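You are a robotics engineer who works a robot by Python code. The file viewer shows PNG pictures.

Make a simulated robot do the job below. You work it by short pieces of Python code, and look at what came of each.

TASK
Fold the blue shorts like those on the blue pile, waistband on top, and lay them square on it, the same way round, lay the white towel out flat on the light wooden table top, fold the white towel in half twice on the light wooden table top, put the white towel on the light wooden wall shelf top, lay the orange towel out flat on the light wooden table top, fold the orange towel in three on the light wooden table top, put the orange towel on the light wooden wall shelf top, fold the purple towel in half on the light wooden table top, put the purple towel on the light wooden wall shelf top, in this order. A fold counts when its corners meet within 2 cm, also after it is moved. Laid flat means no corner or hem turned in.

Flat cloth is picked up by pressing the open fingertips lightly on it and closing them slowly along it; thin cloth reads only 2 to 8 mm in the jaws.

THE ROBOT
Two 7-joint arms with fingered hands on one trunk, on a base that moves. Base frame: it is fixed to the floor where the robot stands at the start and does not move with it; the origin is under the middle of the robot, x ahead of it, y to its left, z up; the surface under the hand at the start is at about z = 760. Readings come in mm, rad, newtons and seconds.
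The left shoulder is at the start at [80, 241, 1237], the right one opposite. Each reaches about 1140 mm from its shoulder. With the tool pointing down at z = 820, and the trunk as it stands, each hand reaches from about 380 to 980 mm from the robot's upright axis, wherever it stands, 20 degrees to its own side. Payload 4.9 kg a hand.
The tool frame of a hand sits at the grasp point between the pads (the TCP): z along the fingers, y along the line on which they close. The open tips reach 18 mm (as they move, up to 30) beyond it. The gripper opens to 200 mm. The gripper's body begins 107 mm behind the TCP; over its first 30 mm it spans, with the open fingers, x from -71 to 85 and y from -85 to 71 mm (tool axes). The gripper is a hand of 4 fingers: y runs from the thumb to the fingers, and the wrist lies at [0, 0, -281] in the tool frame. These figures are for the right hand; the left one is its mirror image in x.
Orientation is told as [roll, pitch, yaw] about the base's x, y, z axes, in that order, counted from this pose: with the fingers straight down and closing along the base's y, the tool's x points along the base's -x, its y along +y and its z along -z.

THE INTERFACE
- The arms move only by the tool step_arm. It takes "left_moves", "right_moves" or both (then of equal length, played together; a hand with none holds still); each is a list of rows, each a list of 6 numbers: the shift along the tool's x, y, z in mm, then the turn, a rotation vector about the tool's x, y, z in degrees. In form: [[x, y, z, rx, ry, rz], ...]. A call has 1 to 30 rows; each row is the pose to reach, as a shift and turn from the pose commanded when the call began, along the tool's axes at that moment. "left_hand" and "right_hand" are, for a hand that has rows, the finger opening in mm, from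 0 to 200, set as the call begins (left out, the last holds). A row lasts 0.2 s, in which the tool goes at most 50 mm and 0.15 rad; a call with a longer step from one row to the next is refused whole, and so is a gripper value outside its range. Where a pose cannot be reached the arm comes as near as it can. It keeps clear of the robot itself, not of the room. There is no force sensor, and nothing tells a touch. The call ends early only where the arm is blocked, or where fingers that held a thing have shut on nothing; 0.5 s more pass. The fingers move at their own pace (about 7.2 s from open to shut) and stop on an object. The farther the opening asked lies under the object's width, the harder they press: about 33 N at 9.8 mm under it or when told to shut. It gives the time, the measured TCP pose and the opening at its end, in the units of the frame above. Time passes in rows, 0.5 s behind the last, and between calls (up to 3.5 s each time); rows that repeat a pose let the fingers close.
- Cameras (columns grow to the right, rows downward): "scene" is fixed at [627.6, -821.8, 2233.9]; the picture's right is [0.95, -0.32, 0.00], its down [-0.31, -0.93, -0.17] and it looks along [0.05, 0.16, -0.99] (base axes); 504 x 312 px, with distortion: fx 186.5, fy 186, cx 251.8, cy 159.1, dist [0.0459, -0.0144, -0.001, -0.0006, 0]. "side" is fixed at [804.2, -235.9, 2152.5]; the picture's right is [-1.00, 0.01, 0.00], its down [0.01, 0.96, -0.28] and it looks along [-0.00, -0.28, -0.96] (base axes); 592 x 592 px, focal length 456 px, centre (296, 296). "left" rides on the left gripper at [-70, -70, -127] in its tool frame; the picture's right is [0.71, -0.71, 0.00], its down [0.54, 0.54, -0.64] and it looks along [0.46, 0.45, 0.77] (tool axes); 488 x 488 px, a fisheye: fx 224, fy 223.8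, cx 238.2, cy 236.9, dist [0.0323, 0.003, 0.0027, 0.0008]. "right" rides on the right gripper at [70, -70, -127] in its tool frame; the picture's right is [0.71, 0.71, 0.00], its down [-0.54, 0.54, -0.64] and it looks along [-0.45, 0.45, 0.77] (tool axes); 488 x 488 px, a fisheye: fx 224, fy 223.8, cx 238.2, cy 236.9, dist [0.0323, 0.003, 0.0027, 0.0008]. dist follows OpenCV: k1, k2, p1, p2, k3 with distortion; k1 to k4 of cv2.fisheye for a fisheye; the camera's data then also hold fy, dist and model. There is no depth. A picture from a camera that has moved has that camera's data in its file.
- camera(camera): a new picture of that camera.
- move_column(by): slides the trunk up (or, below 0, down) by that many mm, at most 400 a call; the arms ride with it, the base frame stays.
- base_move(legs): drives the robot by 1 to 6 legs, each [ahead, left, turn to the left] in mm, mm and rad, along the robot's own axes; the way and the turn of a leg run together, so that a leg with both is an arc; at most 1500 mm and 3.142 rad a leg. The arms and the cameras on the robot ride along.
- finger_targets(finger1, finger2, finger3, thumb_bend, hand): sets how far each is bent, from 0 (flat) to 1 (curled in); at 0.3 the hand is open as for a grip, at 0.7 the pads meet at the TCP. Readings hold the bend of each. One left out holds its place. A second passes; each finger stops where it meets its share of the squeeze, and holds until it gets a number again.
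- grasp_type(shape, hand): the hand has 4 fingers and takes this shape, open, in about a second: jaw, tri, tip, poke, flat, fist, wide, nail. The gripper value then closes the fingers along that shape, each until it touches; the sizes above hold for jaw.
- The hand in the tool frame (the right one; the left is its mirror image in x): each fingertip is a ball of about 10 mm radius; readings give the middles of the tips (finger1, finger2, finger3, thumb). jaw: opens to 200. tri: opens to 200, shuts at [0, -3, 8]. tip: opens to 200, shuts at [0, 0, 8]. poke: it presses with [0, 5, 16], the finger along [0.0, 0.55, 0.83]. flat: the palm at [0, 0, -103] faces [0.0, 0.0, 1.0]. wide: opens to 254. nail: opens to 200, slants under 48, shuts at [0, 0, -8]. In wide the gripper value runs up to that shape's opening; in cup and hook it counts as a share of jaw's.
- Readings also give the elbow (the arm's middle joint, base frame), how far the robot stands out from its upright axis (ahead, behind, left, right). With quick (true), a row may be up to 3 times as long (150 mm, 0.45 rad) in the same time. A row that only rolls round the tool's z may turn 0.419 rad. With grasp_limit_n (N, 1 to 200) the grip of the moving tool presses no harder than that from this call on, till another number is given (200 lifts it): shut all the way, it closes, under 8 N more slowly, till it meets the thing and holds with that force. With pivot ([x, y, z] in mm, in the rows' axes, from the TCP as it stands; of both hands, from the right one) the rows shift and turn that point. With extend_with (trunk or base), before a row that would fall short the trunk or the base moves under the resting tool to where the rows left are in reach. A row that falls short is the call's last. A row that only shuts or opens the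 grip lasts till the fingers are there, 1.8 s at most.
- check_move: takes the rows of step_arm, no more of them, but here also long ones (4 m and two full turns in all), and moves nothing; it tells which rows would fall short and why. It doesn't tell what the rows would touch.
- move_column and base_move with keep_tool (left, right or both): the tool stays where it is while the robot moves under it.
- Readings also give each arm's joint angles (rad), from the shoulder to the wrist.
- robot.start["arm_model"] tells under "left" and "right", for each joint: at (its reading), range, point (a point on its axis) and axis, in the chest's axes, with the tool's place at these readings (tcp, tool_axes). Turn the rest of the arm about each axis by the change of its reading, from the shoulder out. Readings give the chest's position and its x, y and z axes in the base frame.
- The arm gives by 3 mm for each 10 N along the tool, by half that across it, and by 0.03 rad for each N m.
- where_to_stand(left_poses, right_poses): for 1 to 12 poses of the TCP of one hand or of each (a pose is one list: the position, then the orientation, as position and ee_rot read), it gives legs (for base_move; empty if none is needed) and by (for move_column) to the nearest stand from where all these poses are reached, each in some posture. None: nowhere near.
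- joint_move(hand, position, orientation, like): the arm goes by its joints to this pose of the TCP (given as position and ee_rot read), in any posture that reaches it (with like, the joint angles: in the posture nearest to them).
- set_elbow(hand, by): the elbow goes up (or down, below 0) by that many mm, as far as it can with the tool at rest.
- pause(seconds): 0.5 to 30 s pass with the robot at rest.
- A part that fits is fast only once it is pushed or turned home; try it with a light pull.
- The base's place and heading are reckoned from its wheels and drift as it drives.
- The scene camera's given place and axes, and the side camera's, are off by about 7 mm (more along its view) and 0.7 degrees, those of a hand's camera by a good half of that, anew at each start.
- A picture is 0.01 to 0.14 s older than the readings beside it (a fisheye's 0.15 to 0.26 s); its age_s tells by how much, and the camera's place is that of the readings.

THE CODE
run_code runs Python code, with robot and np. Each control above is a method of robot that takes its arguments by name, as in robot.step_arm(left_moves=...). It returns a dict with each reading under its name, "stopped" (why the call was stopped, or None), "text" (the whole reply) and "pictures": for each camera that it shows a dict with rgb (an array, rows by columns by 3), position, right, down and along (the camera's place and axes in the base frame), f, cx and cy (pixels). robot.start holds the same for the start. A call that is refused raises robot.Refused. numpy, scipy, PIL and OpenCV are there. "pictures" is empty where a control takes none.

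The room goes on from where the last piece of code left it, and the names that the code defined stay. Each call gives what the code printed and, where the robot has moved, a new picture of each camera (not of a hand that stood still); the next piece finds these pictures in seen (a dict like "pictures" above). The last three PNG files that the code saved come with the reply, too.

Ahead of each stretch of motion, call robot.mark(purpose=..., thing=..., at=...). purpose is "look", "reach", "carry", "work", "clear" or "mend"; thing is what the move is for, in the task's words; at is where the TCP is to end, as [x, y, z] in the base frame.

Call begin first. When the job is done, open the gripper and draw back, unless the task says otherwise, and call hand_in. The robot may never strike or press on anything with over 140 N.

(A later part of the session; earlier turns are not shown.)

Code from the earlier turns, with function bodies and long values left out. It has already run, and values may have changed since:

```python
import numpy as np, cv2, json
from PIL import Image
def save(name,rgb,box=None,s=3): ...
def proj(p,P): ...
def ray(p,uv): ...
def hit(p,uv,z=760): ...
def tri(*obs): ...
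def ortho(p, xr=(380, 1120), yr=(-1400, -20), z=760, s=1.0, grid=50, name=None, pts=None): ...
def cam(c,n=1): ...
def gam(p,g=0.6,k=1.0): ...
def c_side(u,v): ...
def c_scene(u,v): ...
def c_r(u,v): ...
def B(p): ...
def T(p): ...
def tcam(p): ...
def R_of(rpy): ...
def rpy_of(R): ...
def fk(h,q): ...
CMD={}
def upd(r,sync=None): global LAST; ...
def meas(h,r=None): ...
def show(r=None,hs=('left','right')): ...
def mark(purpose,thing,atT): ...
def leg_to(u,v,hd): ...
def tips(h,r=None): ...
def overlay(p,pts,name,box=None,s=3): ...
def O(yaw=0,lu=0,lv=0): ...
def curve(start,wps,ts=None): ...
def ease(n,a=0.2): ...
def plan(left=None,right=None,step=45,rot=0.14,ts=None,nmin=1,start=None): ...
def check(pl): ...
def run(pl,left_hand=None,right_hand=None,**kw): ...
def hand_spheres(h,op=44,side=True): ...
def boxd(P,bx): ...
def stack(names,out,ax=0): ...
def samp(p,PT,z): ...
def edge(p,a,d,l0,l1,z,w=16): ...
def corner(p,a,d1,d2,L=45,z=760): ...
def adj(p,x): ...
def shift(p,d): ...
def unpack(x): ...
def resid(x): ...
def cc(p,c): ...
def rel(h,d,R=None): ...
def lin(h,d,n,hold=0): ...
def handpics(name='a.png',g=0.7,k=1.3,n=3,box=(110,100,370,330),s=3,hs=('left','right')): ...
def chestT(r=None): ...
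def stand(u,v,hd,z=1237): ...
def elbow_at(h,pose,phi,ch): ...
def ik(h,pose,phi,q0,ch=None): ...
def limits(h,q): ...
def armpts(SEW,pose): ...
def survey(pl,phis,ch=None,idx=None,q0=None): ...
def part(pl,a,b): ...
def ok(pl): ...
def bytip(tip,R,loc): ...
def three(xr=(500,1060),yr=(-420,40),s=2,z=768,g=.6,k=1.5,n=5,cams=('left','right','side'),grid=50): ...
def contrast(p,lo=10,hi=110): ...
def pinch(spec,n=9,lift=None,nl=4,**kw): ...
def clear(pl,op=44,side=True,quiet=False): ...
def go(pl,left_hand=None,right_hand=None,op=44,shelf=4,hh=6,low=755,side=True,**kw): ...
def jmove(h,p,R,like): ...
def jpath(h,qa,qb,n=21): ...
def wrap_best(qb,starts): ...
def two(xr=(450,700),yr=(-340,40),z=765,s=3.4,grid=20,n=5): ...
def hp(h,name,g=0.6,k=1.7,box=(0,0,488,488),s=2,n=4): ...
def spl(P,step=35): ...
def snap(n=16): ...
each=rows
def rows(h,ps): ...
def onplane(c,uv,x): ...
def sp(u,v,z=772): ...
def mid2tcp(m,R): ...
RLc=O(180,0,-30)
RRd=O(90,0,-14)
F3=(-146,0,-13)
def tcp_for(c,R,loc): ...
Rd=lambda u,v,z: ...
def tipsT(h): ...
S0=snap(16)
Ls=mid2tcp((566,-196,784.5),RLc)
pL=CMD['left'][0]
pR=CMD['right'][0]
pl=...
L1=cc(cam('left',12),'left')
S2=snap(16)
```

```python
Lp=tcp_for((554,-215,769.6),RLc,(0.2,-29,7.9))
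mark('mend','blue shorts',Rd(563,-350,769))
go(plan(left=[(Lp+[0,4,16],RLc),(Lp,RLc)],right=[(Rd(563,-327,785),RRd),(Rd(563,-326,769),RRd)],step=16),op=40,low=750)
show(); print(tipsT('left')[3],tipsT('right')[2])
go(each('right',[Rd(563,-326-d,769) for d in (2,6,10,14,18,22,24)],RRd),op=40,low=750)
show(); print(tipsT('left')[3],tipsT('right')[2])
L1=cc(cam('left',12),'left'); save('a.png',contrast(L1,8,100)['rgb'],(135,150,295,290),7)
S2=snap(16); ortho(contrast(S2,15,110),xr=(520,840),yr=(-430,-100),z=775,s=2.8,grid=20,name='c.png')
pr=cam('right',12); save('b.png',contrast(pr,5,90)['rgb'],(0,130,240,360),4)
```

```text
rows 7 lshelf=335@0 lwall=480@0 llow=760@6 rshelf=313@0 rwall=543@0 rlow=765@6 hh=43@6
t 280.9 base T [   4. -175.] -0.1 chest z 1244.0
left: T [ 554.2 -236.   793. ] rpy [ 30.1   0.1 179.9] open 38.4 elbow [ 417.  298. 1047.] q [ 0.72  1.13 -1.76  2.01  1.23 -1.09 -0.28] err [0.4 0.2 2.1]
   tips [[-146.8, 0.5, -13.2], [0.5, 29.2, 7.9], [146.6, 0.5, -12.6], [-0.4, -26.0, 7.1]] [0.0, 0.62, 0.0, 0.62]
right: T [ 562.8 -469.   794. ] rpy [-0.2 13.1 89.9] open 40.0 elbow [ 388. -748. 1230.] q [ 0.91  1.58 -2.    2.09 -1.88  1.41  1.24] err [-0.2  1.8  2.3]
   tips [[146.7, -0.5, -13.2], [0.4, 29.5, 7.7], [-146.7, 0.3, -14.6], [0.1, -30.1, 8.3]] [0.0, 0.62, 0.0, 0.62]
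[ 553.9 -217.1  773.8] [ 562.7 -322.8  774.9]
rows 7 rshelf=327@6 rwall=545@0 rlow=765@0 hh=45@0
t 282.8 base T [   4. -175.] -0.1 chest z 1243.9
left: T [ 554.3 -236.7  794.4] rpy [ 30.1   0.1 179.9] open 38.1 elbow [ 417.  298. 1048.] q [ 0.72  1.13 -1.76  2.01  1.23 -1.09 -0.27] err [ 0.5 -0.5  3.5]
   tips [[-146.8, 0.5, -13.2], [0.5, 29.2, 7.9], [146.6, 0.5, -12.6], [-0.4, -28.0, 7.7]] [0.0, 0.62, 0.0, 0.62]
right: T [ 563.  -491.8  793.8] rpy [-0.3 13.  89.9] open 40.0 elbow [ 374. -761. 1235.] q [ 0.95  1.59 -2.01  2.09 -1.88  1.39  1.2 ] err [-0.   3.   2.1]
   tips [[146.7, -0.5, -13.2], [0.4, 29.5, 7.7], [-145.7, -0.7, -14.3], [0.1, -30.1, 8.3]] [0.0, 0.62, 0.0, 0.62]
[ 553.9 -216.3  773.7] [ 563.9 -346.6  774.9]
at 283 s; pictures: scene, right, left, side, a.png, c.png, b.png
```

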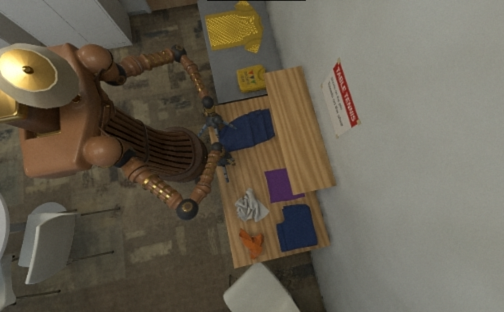

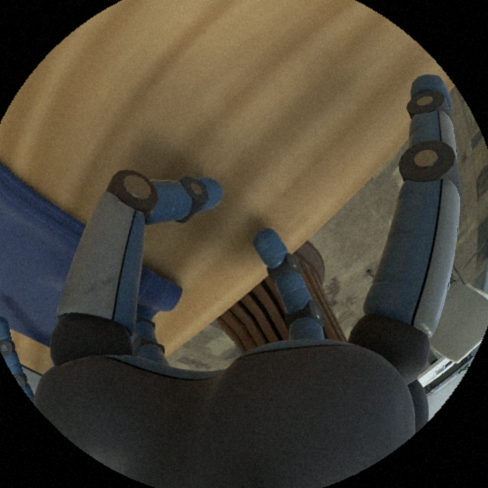

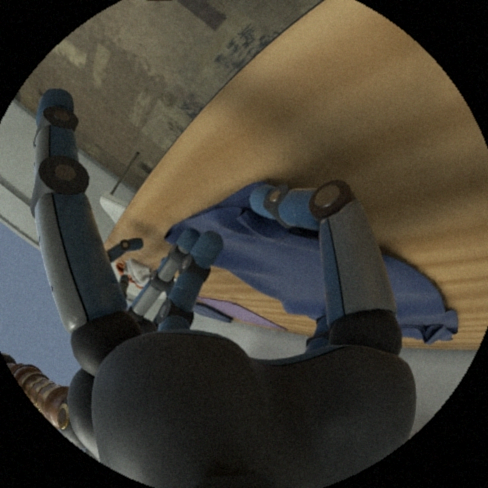

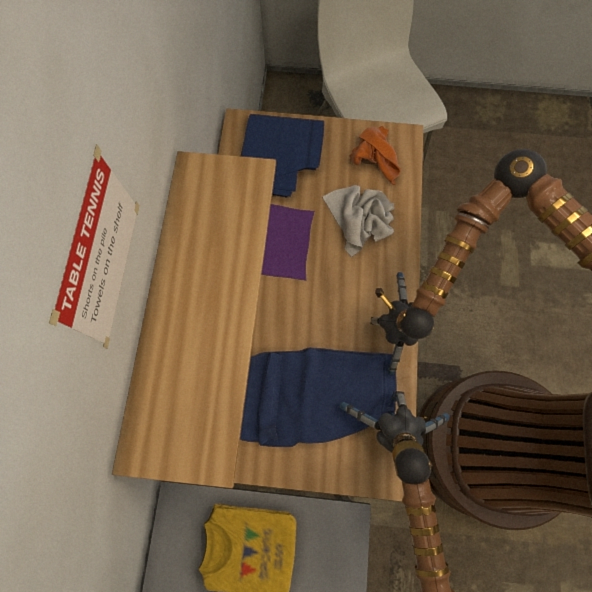

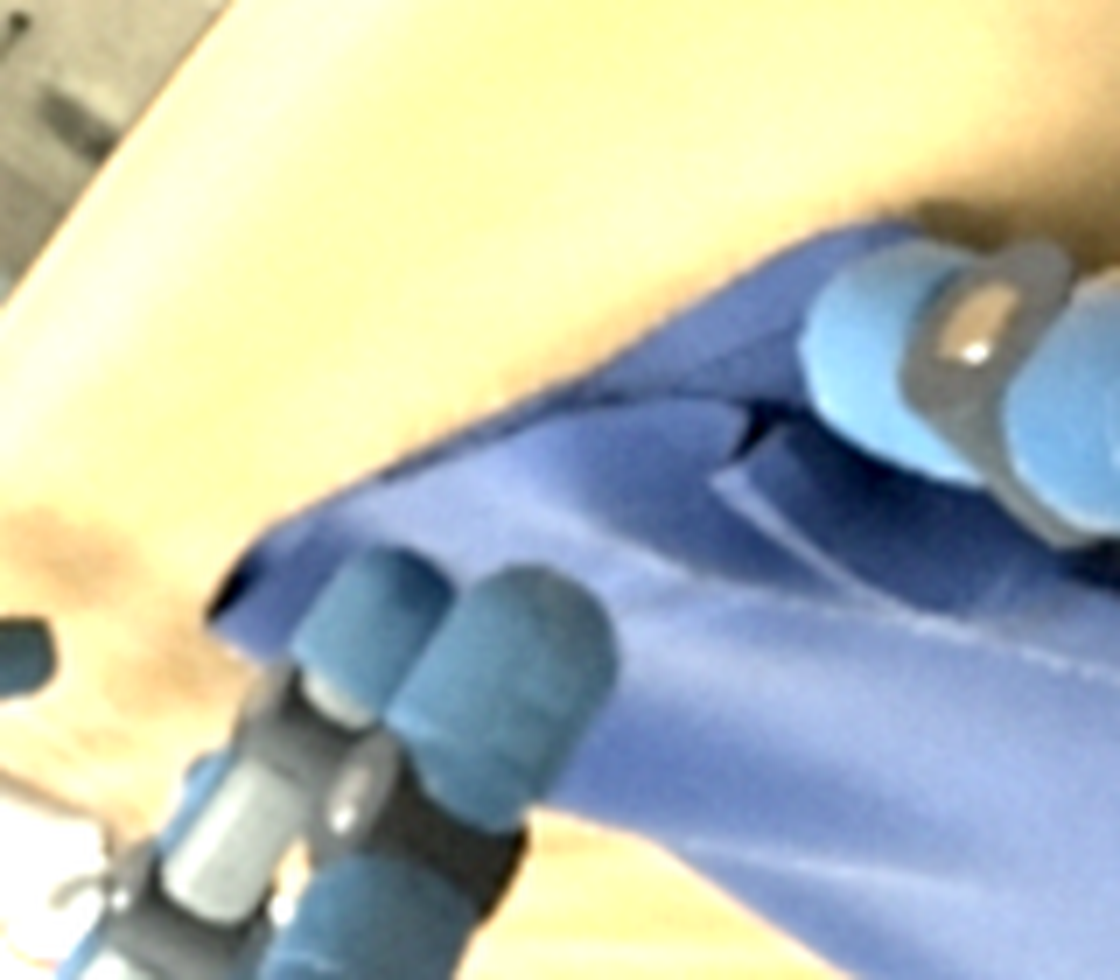

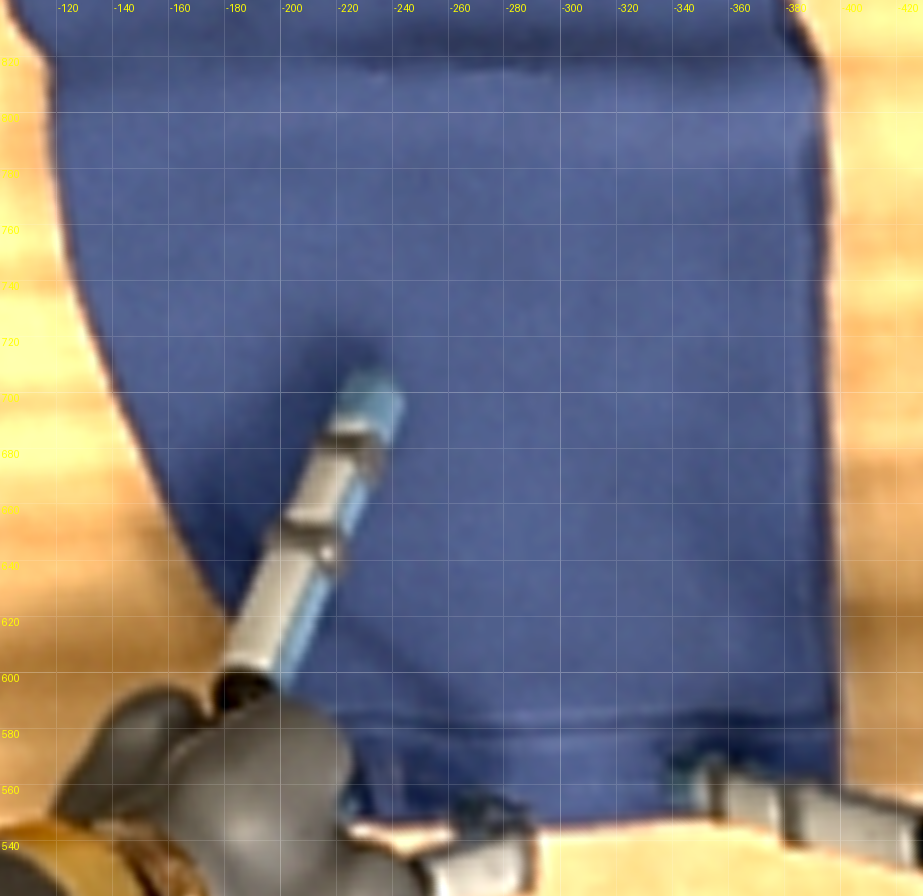

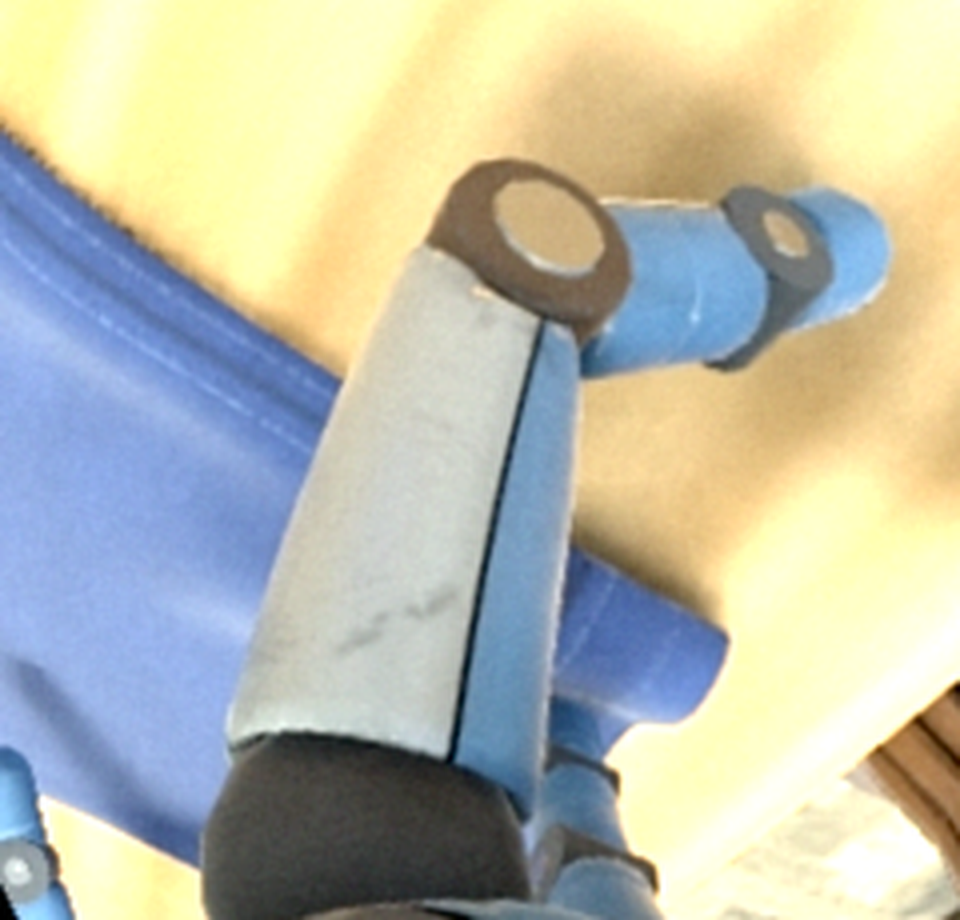

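```python
RLh=O(99,25,0); F2=(0,41,8)
Lp=tcp_for((968,-135,770),RLh,F2)
mark('mend','blue shorts',Lp)
pL=CMD['left'][0]; pR=CMD['right'][0]
pl=plan(left=[(pL+[0,28,40],O(180,0,-26)),((700,-130,875),O(150,6,-12)),((900,-125,850),O(108,21,-2)),(Lp+[-6,0,25],RLh),(Lp,RLh)],
        right=[(pR+[0,-4,30],RRd),(Rd(680,-350,830),RRd),(Rd(830,-332,825),RRd),(Rd(862,-325,795),RRd),(Rd(862,-324,769),RRd)],ts=[0,1,3,5.2,6.5,7.3],step=42)
go(pl,left_hand=62,right_hand=62,op=62,low=750)
show(); print(tipsT('left')[1],tipsT('right')[2])
S0=snap(16); ortho(contrast(S0,15,110),xr=(520,1000),yr=(-430,-70),z=775,s=2,grid=20,name='a.png')
```

```text
rows 28 lshelf=27@23 lwall=146@26 llow=758@0 rshelf=40@22 rwall=246@22 rlow=765@27 hh=60@0
t 288.9 base T [   4. -175.] -0.2 chest z 1242.3
left: T [1001.9 -128.7  794.3] rpy [-24.5   3.7  98.3] open 62.4 elbow [ 528.   69. 1155.] q [ 0.1   1.39 -1.74  0.7   1.28 -0.98 -2.24] err [ 0.6 -0.1 -0.1]
   tips [[-146.8, 0.5, -13.2], [-0.3, 39.2, 6.2], [146.6, 0.5, -12.6], [-0.1, -41.1, 7.3]] [0.0, 0.59, 0.0, 0.57]
right: T [ 862.  -468.2  793.8] rpy [-0.1 13.2 90. ] open 60.8 elbow [ 501. -580. 1196.] q [ 0.46  1.5  -1.89  1.03 -1.67  1.38  0.62] err [-0.   0.6  2.1]
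   tips [[146.7, -0.5, -13.2], [-0.2, 40.0, 7.7], [-145.0, 0.4, -11.9], [0.1, -40.0, 7.3]] [0.0, 0.58, 0.0, 0.58]
[ 969.4 -134.6  772.4] [ 861.7 -324.3  772.3]
at 290 s; pictures: scene, right, left, side, a.png
```

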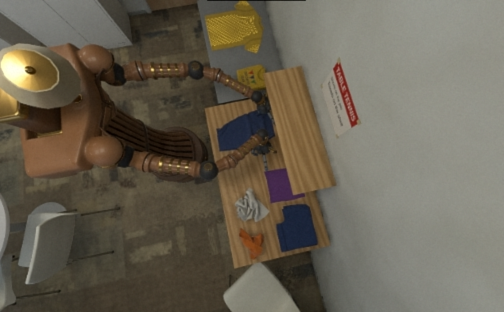

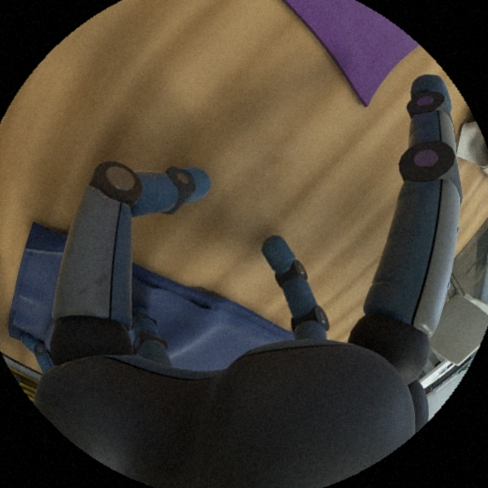

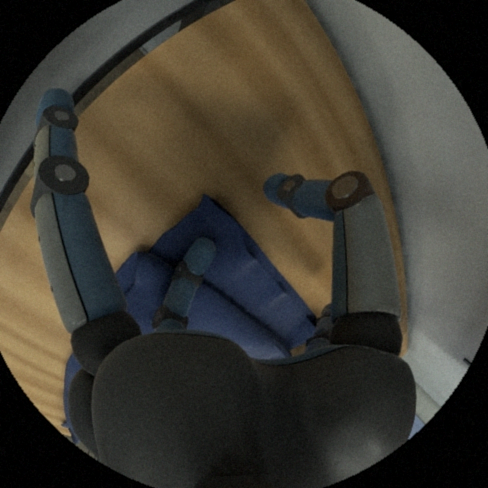

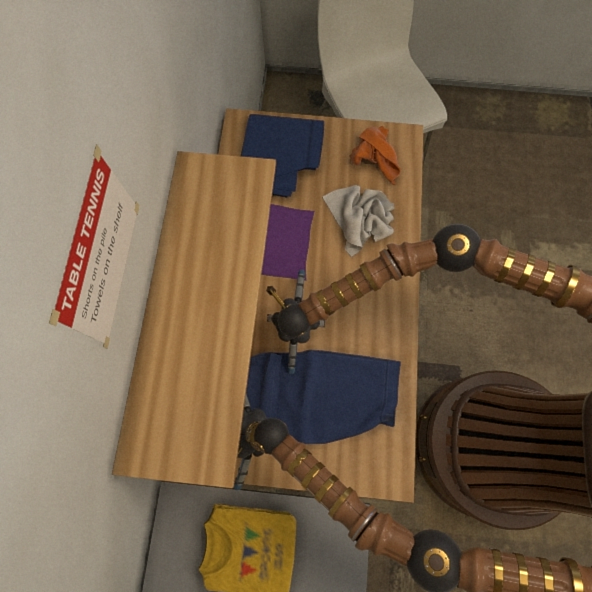

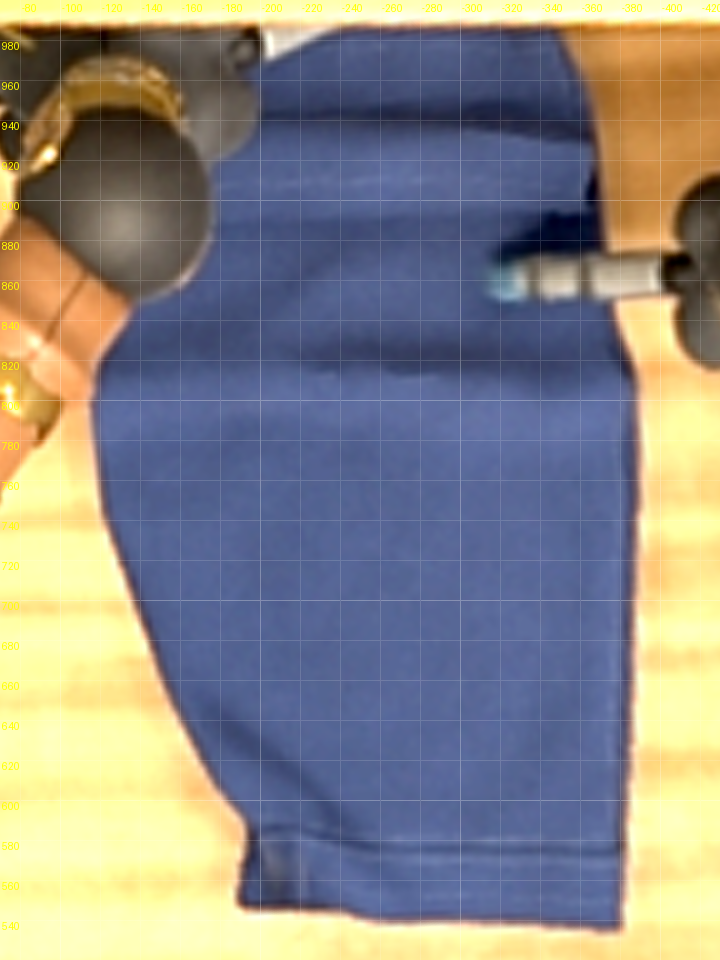

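```python
mark('mend','blue shorts',Rd(862,-347,769))
pr0=cam('right',10)
pL=CMD['left'][0]
pl=each('right',[Rd(862,-324-d,769.3) for d in (1,4,8,12,16,20,23)],RRd)
pl.update(each('left',[pL+[0,0,-1.5]]*7,RLh))
go(pl,op=62,low=750)
show(); print(tipsT('left')[1],tipsT('right')[2])
S2=snap(16); ortho(contrast(S2,15,110),xr=(520,1000),yr=(-430,-70),z=775,s=2,grid=20,name='a.png')
pr=cam('right',12); save('b.png',contrast(pr,5,90)['rgb'],(0,200,320,380),4)
pl_=cam('left',12); save('c.png',contrast(pl_,5,90)['rgb'],(90,180,340,380),4)
```

```text
rows 7 lshelf=34@6 lwall=146@0 llow=759@0 rshelf=44@0 rwall=246@0 rlow=765@0 hh=144@0
t 291.9 base T [   4. -175.] -0.1 chest z 1242.2
left: T [1002.7 -128.5  795. ] rpy [-24.5   3.7  98.4] open 62.4 elbow [ 527.   67. 1155.] q [ 0.1   1.39 -1.74  0.7   1.29 -0.98 -2.25] err [1.4 0.1 2.1]
   tips [[-146.8, 0.5, -13.2], [0.1, 40.4, 7.4], [146.6, 0.5, -12.6], [-0.1, -41.1, 7.3]] [0.0, 0.58, 0.0, 0.57]
right: T [ 862.1 -489.7  793.5] rpy [-0.1 13.3 90. ] open 60.8 elbow [ 496. -591. 1196.] q [ 0.48  1.5  -1.9   1.03 -1.67  1.37  0.59] err [0.1 2.1 1.5]
   tips [[146.7, -0.5, -13.2], [-0.2, 40.0, 7.7], [-147.1, -0.3, -12.4], [0.1, -40.0, 7.3]] [0.0, 0.58, 0.0, 0.58]
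[ 969.6 -135.   771.6] [ 862.4 -343.7  771.7]
at 292 s; pictures: scene, right, side, a.png, b.png, c.png
```

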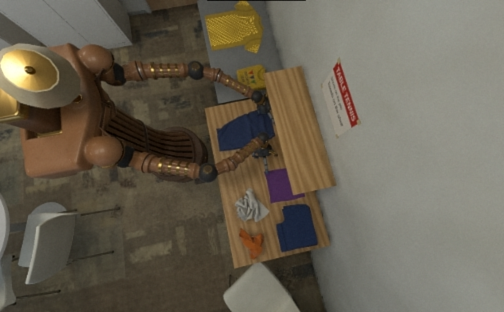

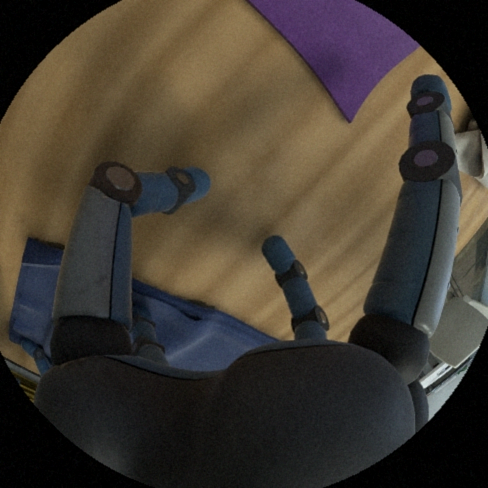

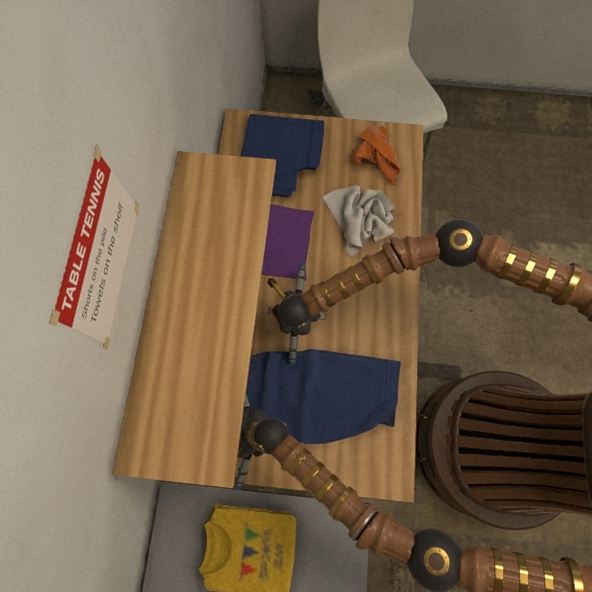

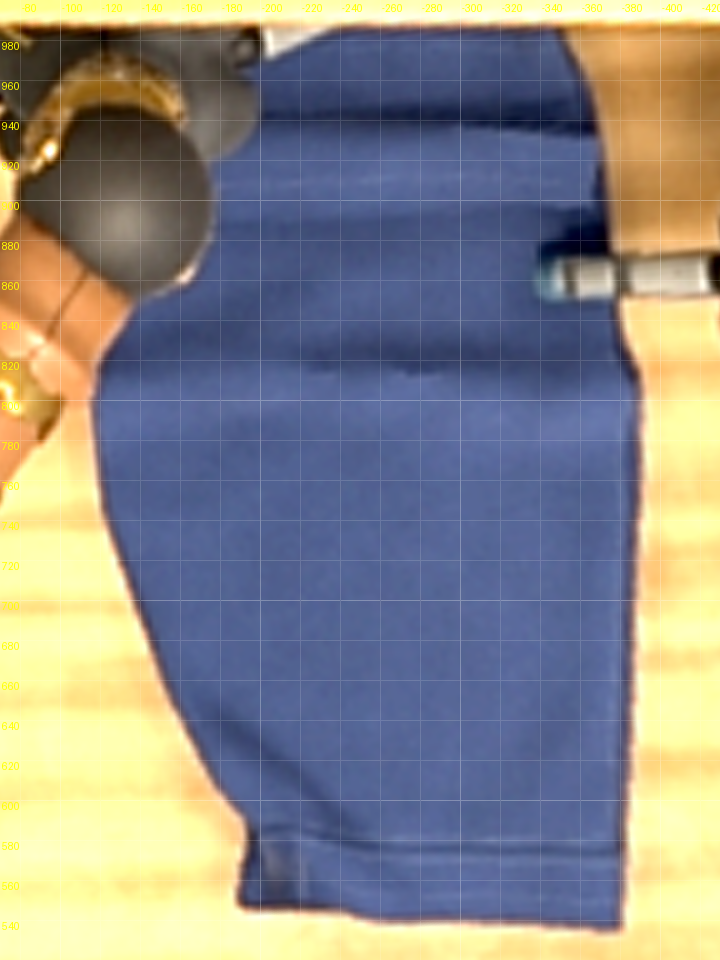

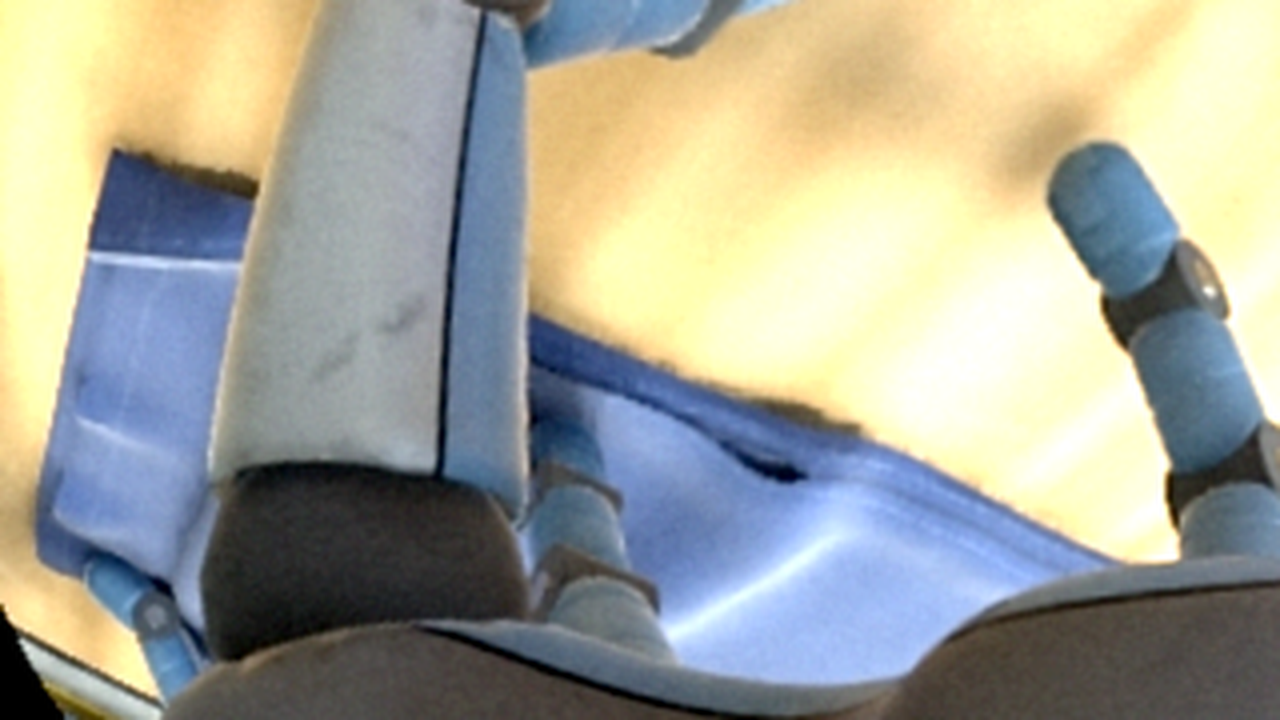

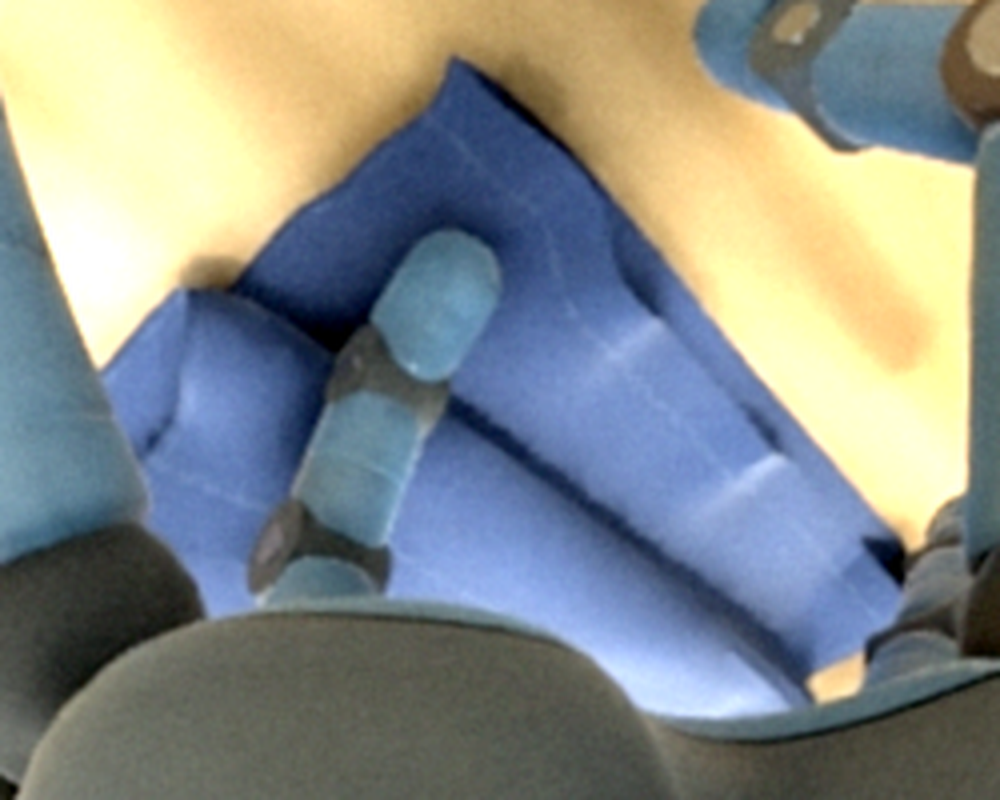

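```python
print(pr0['position'],pr['position'])
ortho(contrast(cc(pr0,'right'),5,90),xr=(680,1020),yr=(-420,-280),z=770,s=3.2,grid=20,name='a.png')
ortho(contrast(cc(pr,'right'),5,90),xr=(680,1020),yr=(-420,-280),z=770,s=3.2,grid=20,name='b.png')
ortho(contrast(S2,20,100),xr=(530,1000),yr=(-410,-330),z=777,s=2.2,grid=1000,name='c.png')
im=[np.array(Image.open(n).convert('RGB')) for n in('a.png','b.png')]
Image.fromarray(np.hstack(im)).save('a.png')
```

```text
[ 872.5 -601.8  931.6] [ 870.1 -624.6  932.5]
at 292 s; pictures: b.png, c.png, a.png
```

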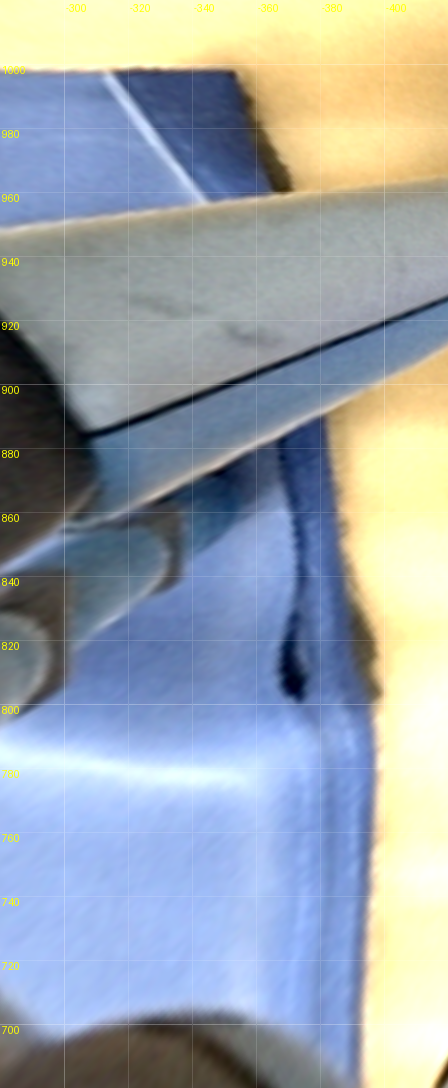

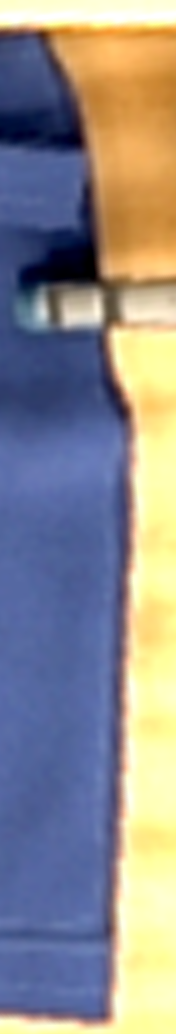

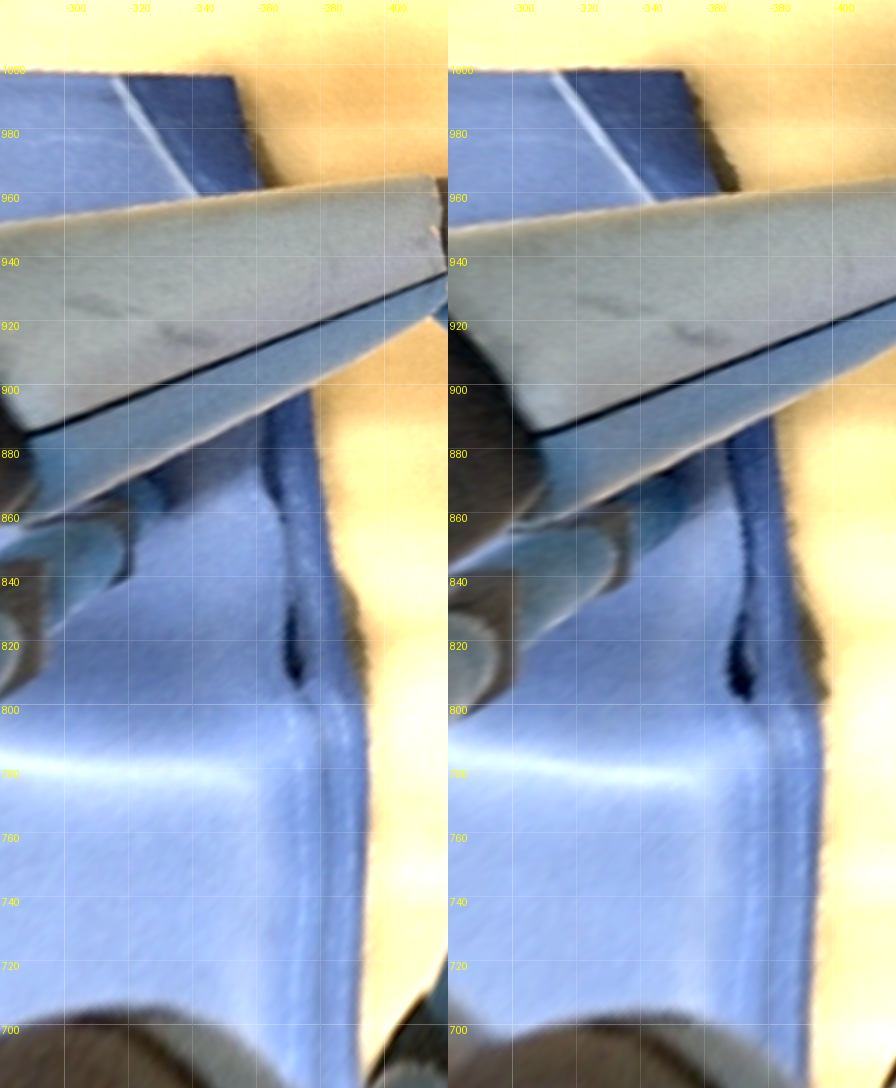

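```python
RRe=O(90,8,-15)
Re=lambda u,v,z: bytip((u,v,z),RRe,F3)
mark('mend','blue shorts',Re(926,-322,767)[0])
pL=CMD['left'][0]; pR=CMD['right'][0]
wp=[(pR+[0,0,18],RRd),Re(895,-318,812),Re(924,-298,805),Re(925,-296,785),Re(925,-296,767.5)]
pl=plan(right=wp,left=[(pL+[0,0,-0.3*i],RLh) for i in range(1,6)],step=20)
go(pl,op=62,low=748,shelf=2)
show(); print(tipsT('left')[1],tipsT('right')[2])
S0=snap(12)
pl={'right':[Re(925,-296-d,767.5) for d in (1,4,8,12,16,20,23)]}
go(pl,op=62,low=748,shelf=2)
show(); print(tipsT('left')[1],tipsT('right')[2])
S2=snap(16)
ortho(contrast(S0,15,110),xr=(520,1000),yr=(-430,-70),z=775,s=2,grid=20,name='a.png')
ortho(contrast(S2,15,110),xr=(520,1000),yr=(-430,-70),z=775,s=2,grid=20,name='b.png')
pl_=cam('left',12); save('c.png',contrast(pl_,5,90)['rgb'],(90,180,340,380),4)
```

```text
rows 11 lshelf=34@3 lwall=146@0 llow=758@10 rshelf=17@7 rwall=204@10 rlow=763@10 hh=73@7
t 295.1 base T [   4. -175.] -0.2 chest z 1242.3
left: T [1002.9 -128.6  794.9] rpy [-24.4   3.7  98.3] open 63.0 elbow [ 527.   65. 1155.] q [ 0.1   1.39 -1.74  0.69  1.29 -0.98 -2.26] err [ 1.6 -0.   3.5]
   tips [[-146.8, 0.5, -13.2], [0.1, 40.4, 7.4], [146.6, 0.5, -12.6], [-0.1, -41.1, 7.3]] [0.0, 0.58, 0.0, 0.57]
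right: T [ 924.6 -440.   795.8] rpy [-8.2 14.  89. ] open 60.8 elbow [ 516. -531. 1188.] q [ 0.34  1.48 -1.89  0.87 -1.73  1.28  0.61] err [0.5 0.3 3.1]
   tips [[146.7, -0.5, -13.2], [-0.2, 40.0, 7.7], [-148.2, 0.3, -15.4], [0.1, -40.0, 7.3]] [0.0, 0.58, 0.0, 0.58]
[ 969.8 -135.1  771.5] [ 924.8 -292.5  774.7]
rows 7 rshelf=24@6 rwall=204@6 rlow=764@6 hh=81@0
t 297.1 base T [   4. -175.] -0.1 chest z 1242.2
left: T [1003.  -128.7  795.2] rpy [-24.4   3.7  98.4] open 63.0 elbow [ 527.   65. 1155.] q [ 0.1   1.39 -1.74  0.69  1.29 -0.98 -2.26] err [ 1.7 -0.1  3.8]
   tips [[-146.8, 0.5, -13.2], [0.0, 41.2, 7.8], [146.6, 0.5, -12.6], [-0.1, -41.1, 7.3]] [0.0, 0.58, 0.0, 0.57]
right: T [ 924.4 -461.8  795. ] rpy [-8.2 14.1 88.8] open 60.8 elbow [ 513. -545. 1189.] q [ 0.38  1.48 -1.89  0.88 -1.73  1.27  0.59] err [0.3 1.6 2.3]
   tips [[146.7, -0.5, -13.2], [-0.2, 40.0, 7.7], [-150.4, 0.7, -18.5], [0.1, -40.0, 7.3]] [0.0, 0.58, 0.0, 0.58]
[ 969.3 -135.2  771.1] [ 924.4 -311.4  776. ]
at 297 s; pictures: scene, right, side, a.png, b.png, c.png
```

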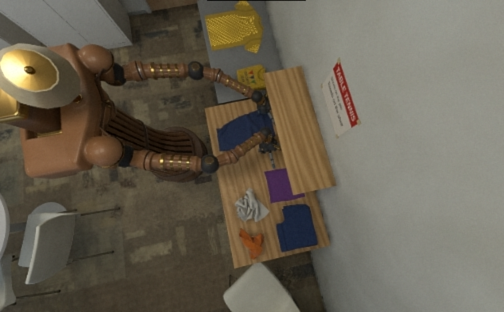

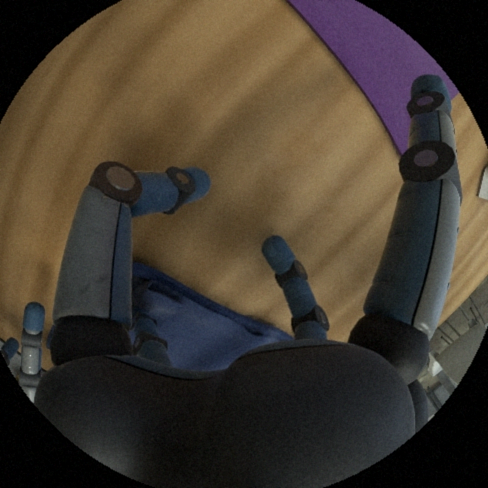

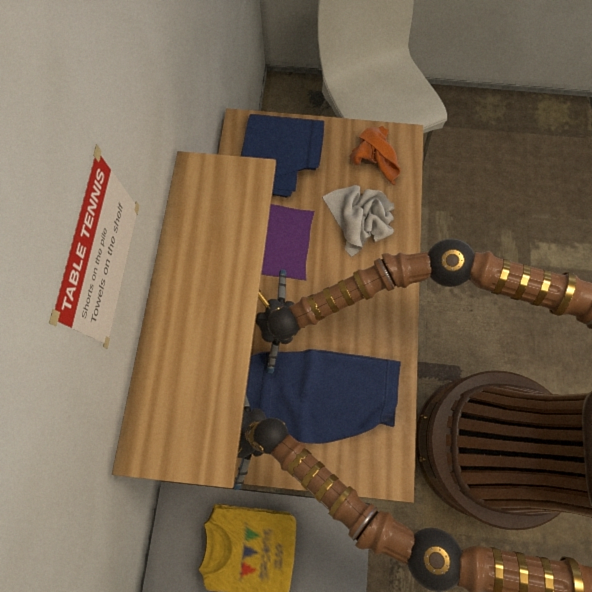

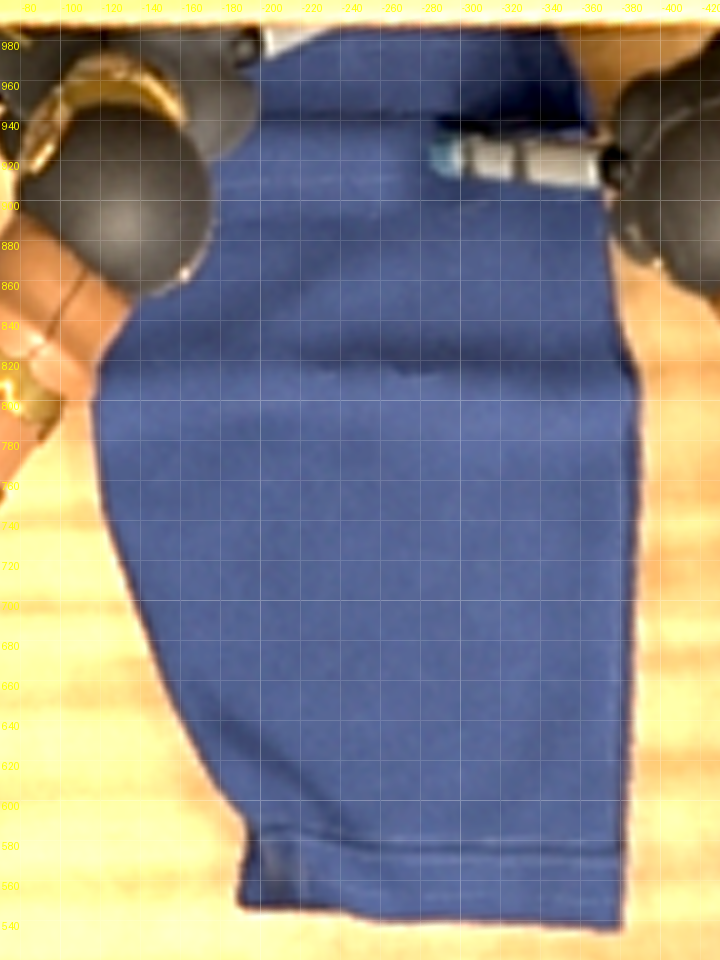

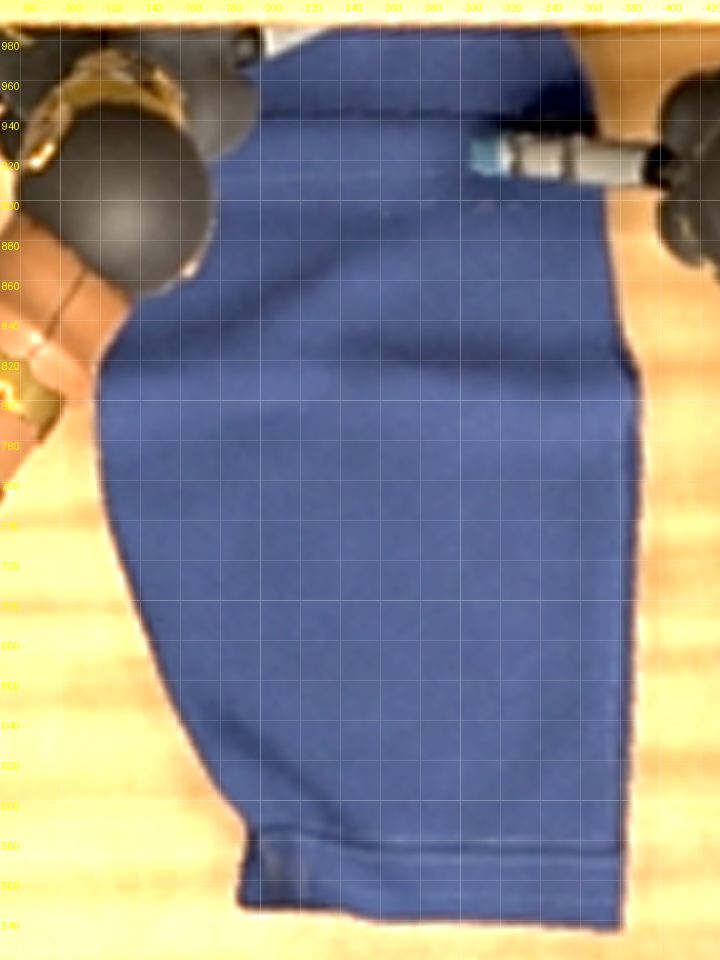

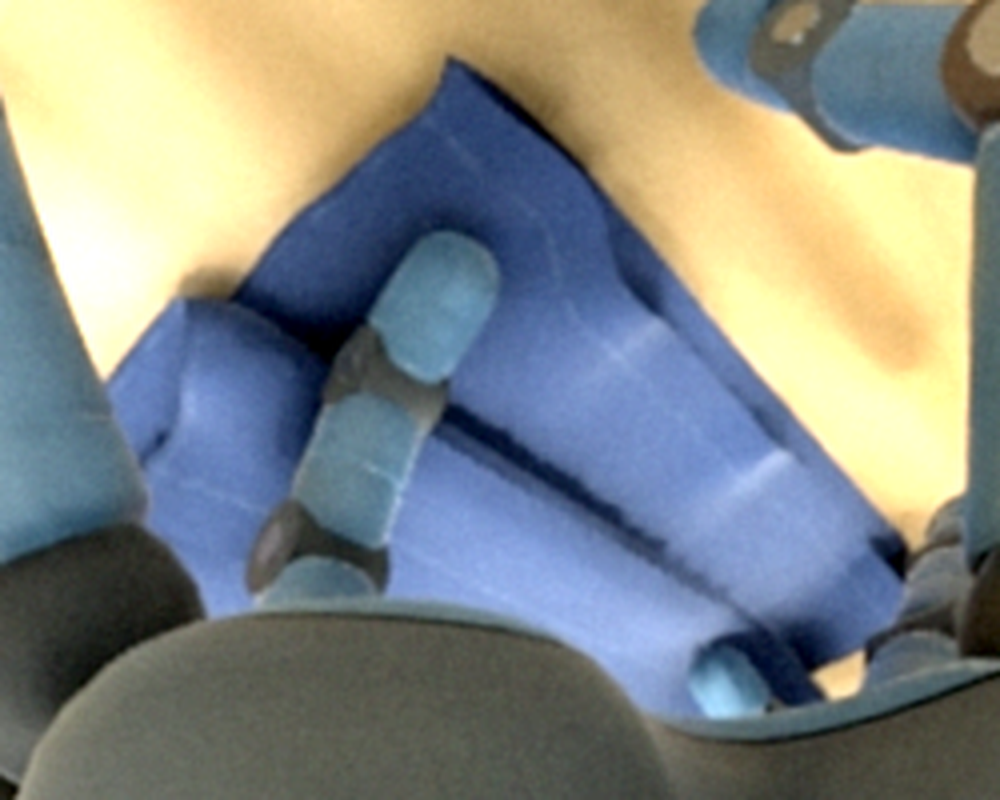

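```python
R=O(97)
mark('reach','blue shorts',(810,-252,779))
pL=CMD['left'][0]; pR=CMD['right'][0]
pl=plan(left=[(pL+[0,0,26],RLh),((925,-122,850),O(98,14)),((828,-124,835),O(97,2)),((815,-126,800),R)],
        right=[(pR+[0,0,32],RRe),((850,-425,850),O(94,2,-6)),((808,-372,835),R),((806.5,-364,800),R)],ts=[0,1,2.6,4.2,5],step=32)
go(pl,op=62,low=750,shelf=2)
show()
S2=snap(12); L1=cc(cam('left',10),'left'); R1=cc(cam('right',10),'right')
ortho(contrast(L1,8,90),xr=(700,1020),yr=(-260,-60),z=770,s=3.2,grid=20,name='a.png')
ortho(contrast(R1,8,90),xr=(700,1000),yr=(-430,-230),z=770,s=3.2,grid=20,name='b.png')
ortho(contrast(S2,15,110),xr=(520,1000),yr=(-430,-70),z=775,s=2,grid=20,name='c.png')
```

```text
rows 14 lshelf=22@3 lwall=146@0 llow=762@0 rshelf=17@2 rwall=204@2 rlow=769@0 hh=16@13
t 300.4 base T [   4. -175.] -0.1 chest z 1245.3
left: T [ 815.2 -126.1  800.2] rpy [-0.1 -0.2 97.2] open 63.4 elbow [ 520.  159. 1174.] q [ 0.31  1.43 -1.74  1.17  1.49 -1.36 -2.13] err [ 0.2 -0.1  0.2]
   tips [[-146.8, 0.5, -13.2], [0.0, 41.2, 7.8], [146.6, 0.5, -12.6], [-0.1, -41.1, 7.3]] [0.0, 0.57, 0.0, 0.57]
right: T [ 806.  -362.4  800.7] rpy [-0.1  0.1 97.2] open 60.8 elbow [ 486. -613. 1191.] q [ 0.54  1.47 -1.81  1.31 -1.61  1.31  0.66] err [-0.5  1.6  0.7]
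   tips [[146.7, -0.5, -13.2], [-0.2, 40.0, 7.7], [-145.5, -0.1, -12.0], [0.1, -40.0, 7.3]] [0.0, 0.58, 0.0, 0.58]
at 300 s; pictures: scene, right, left, side, a.png, b.png, c.png
```

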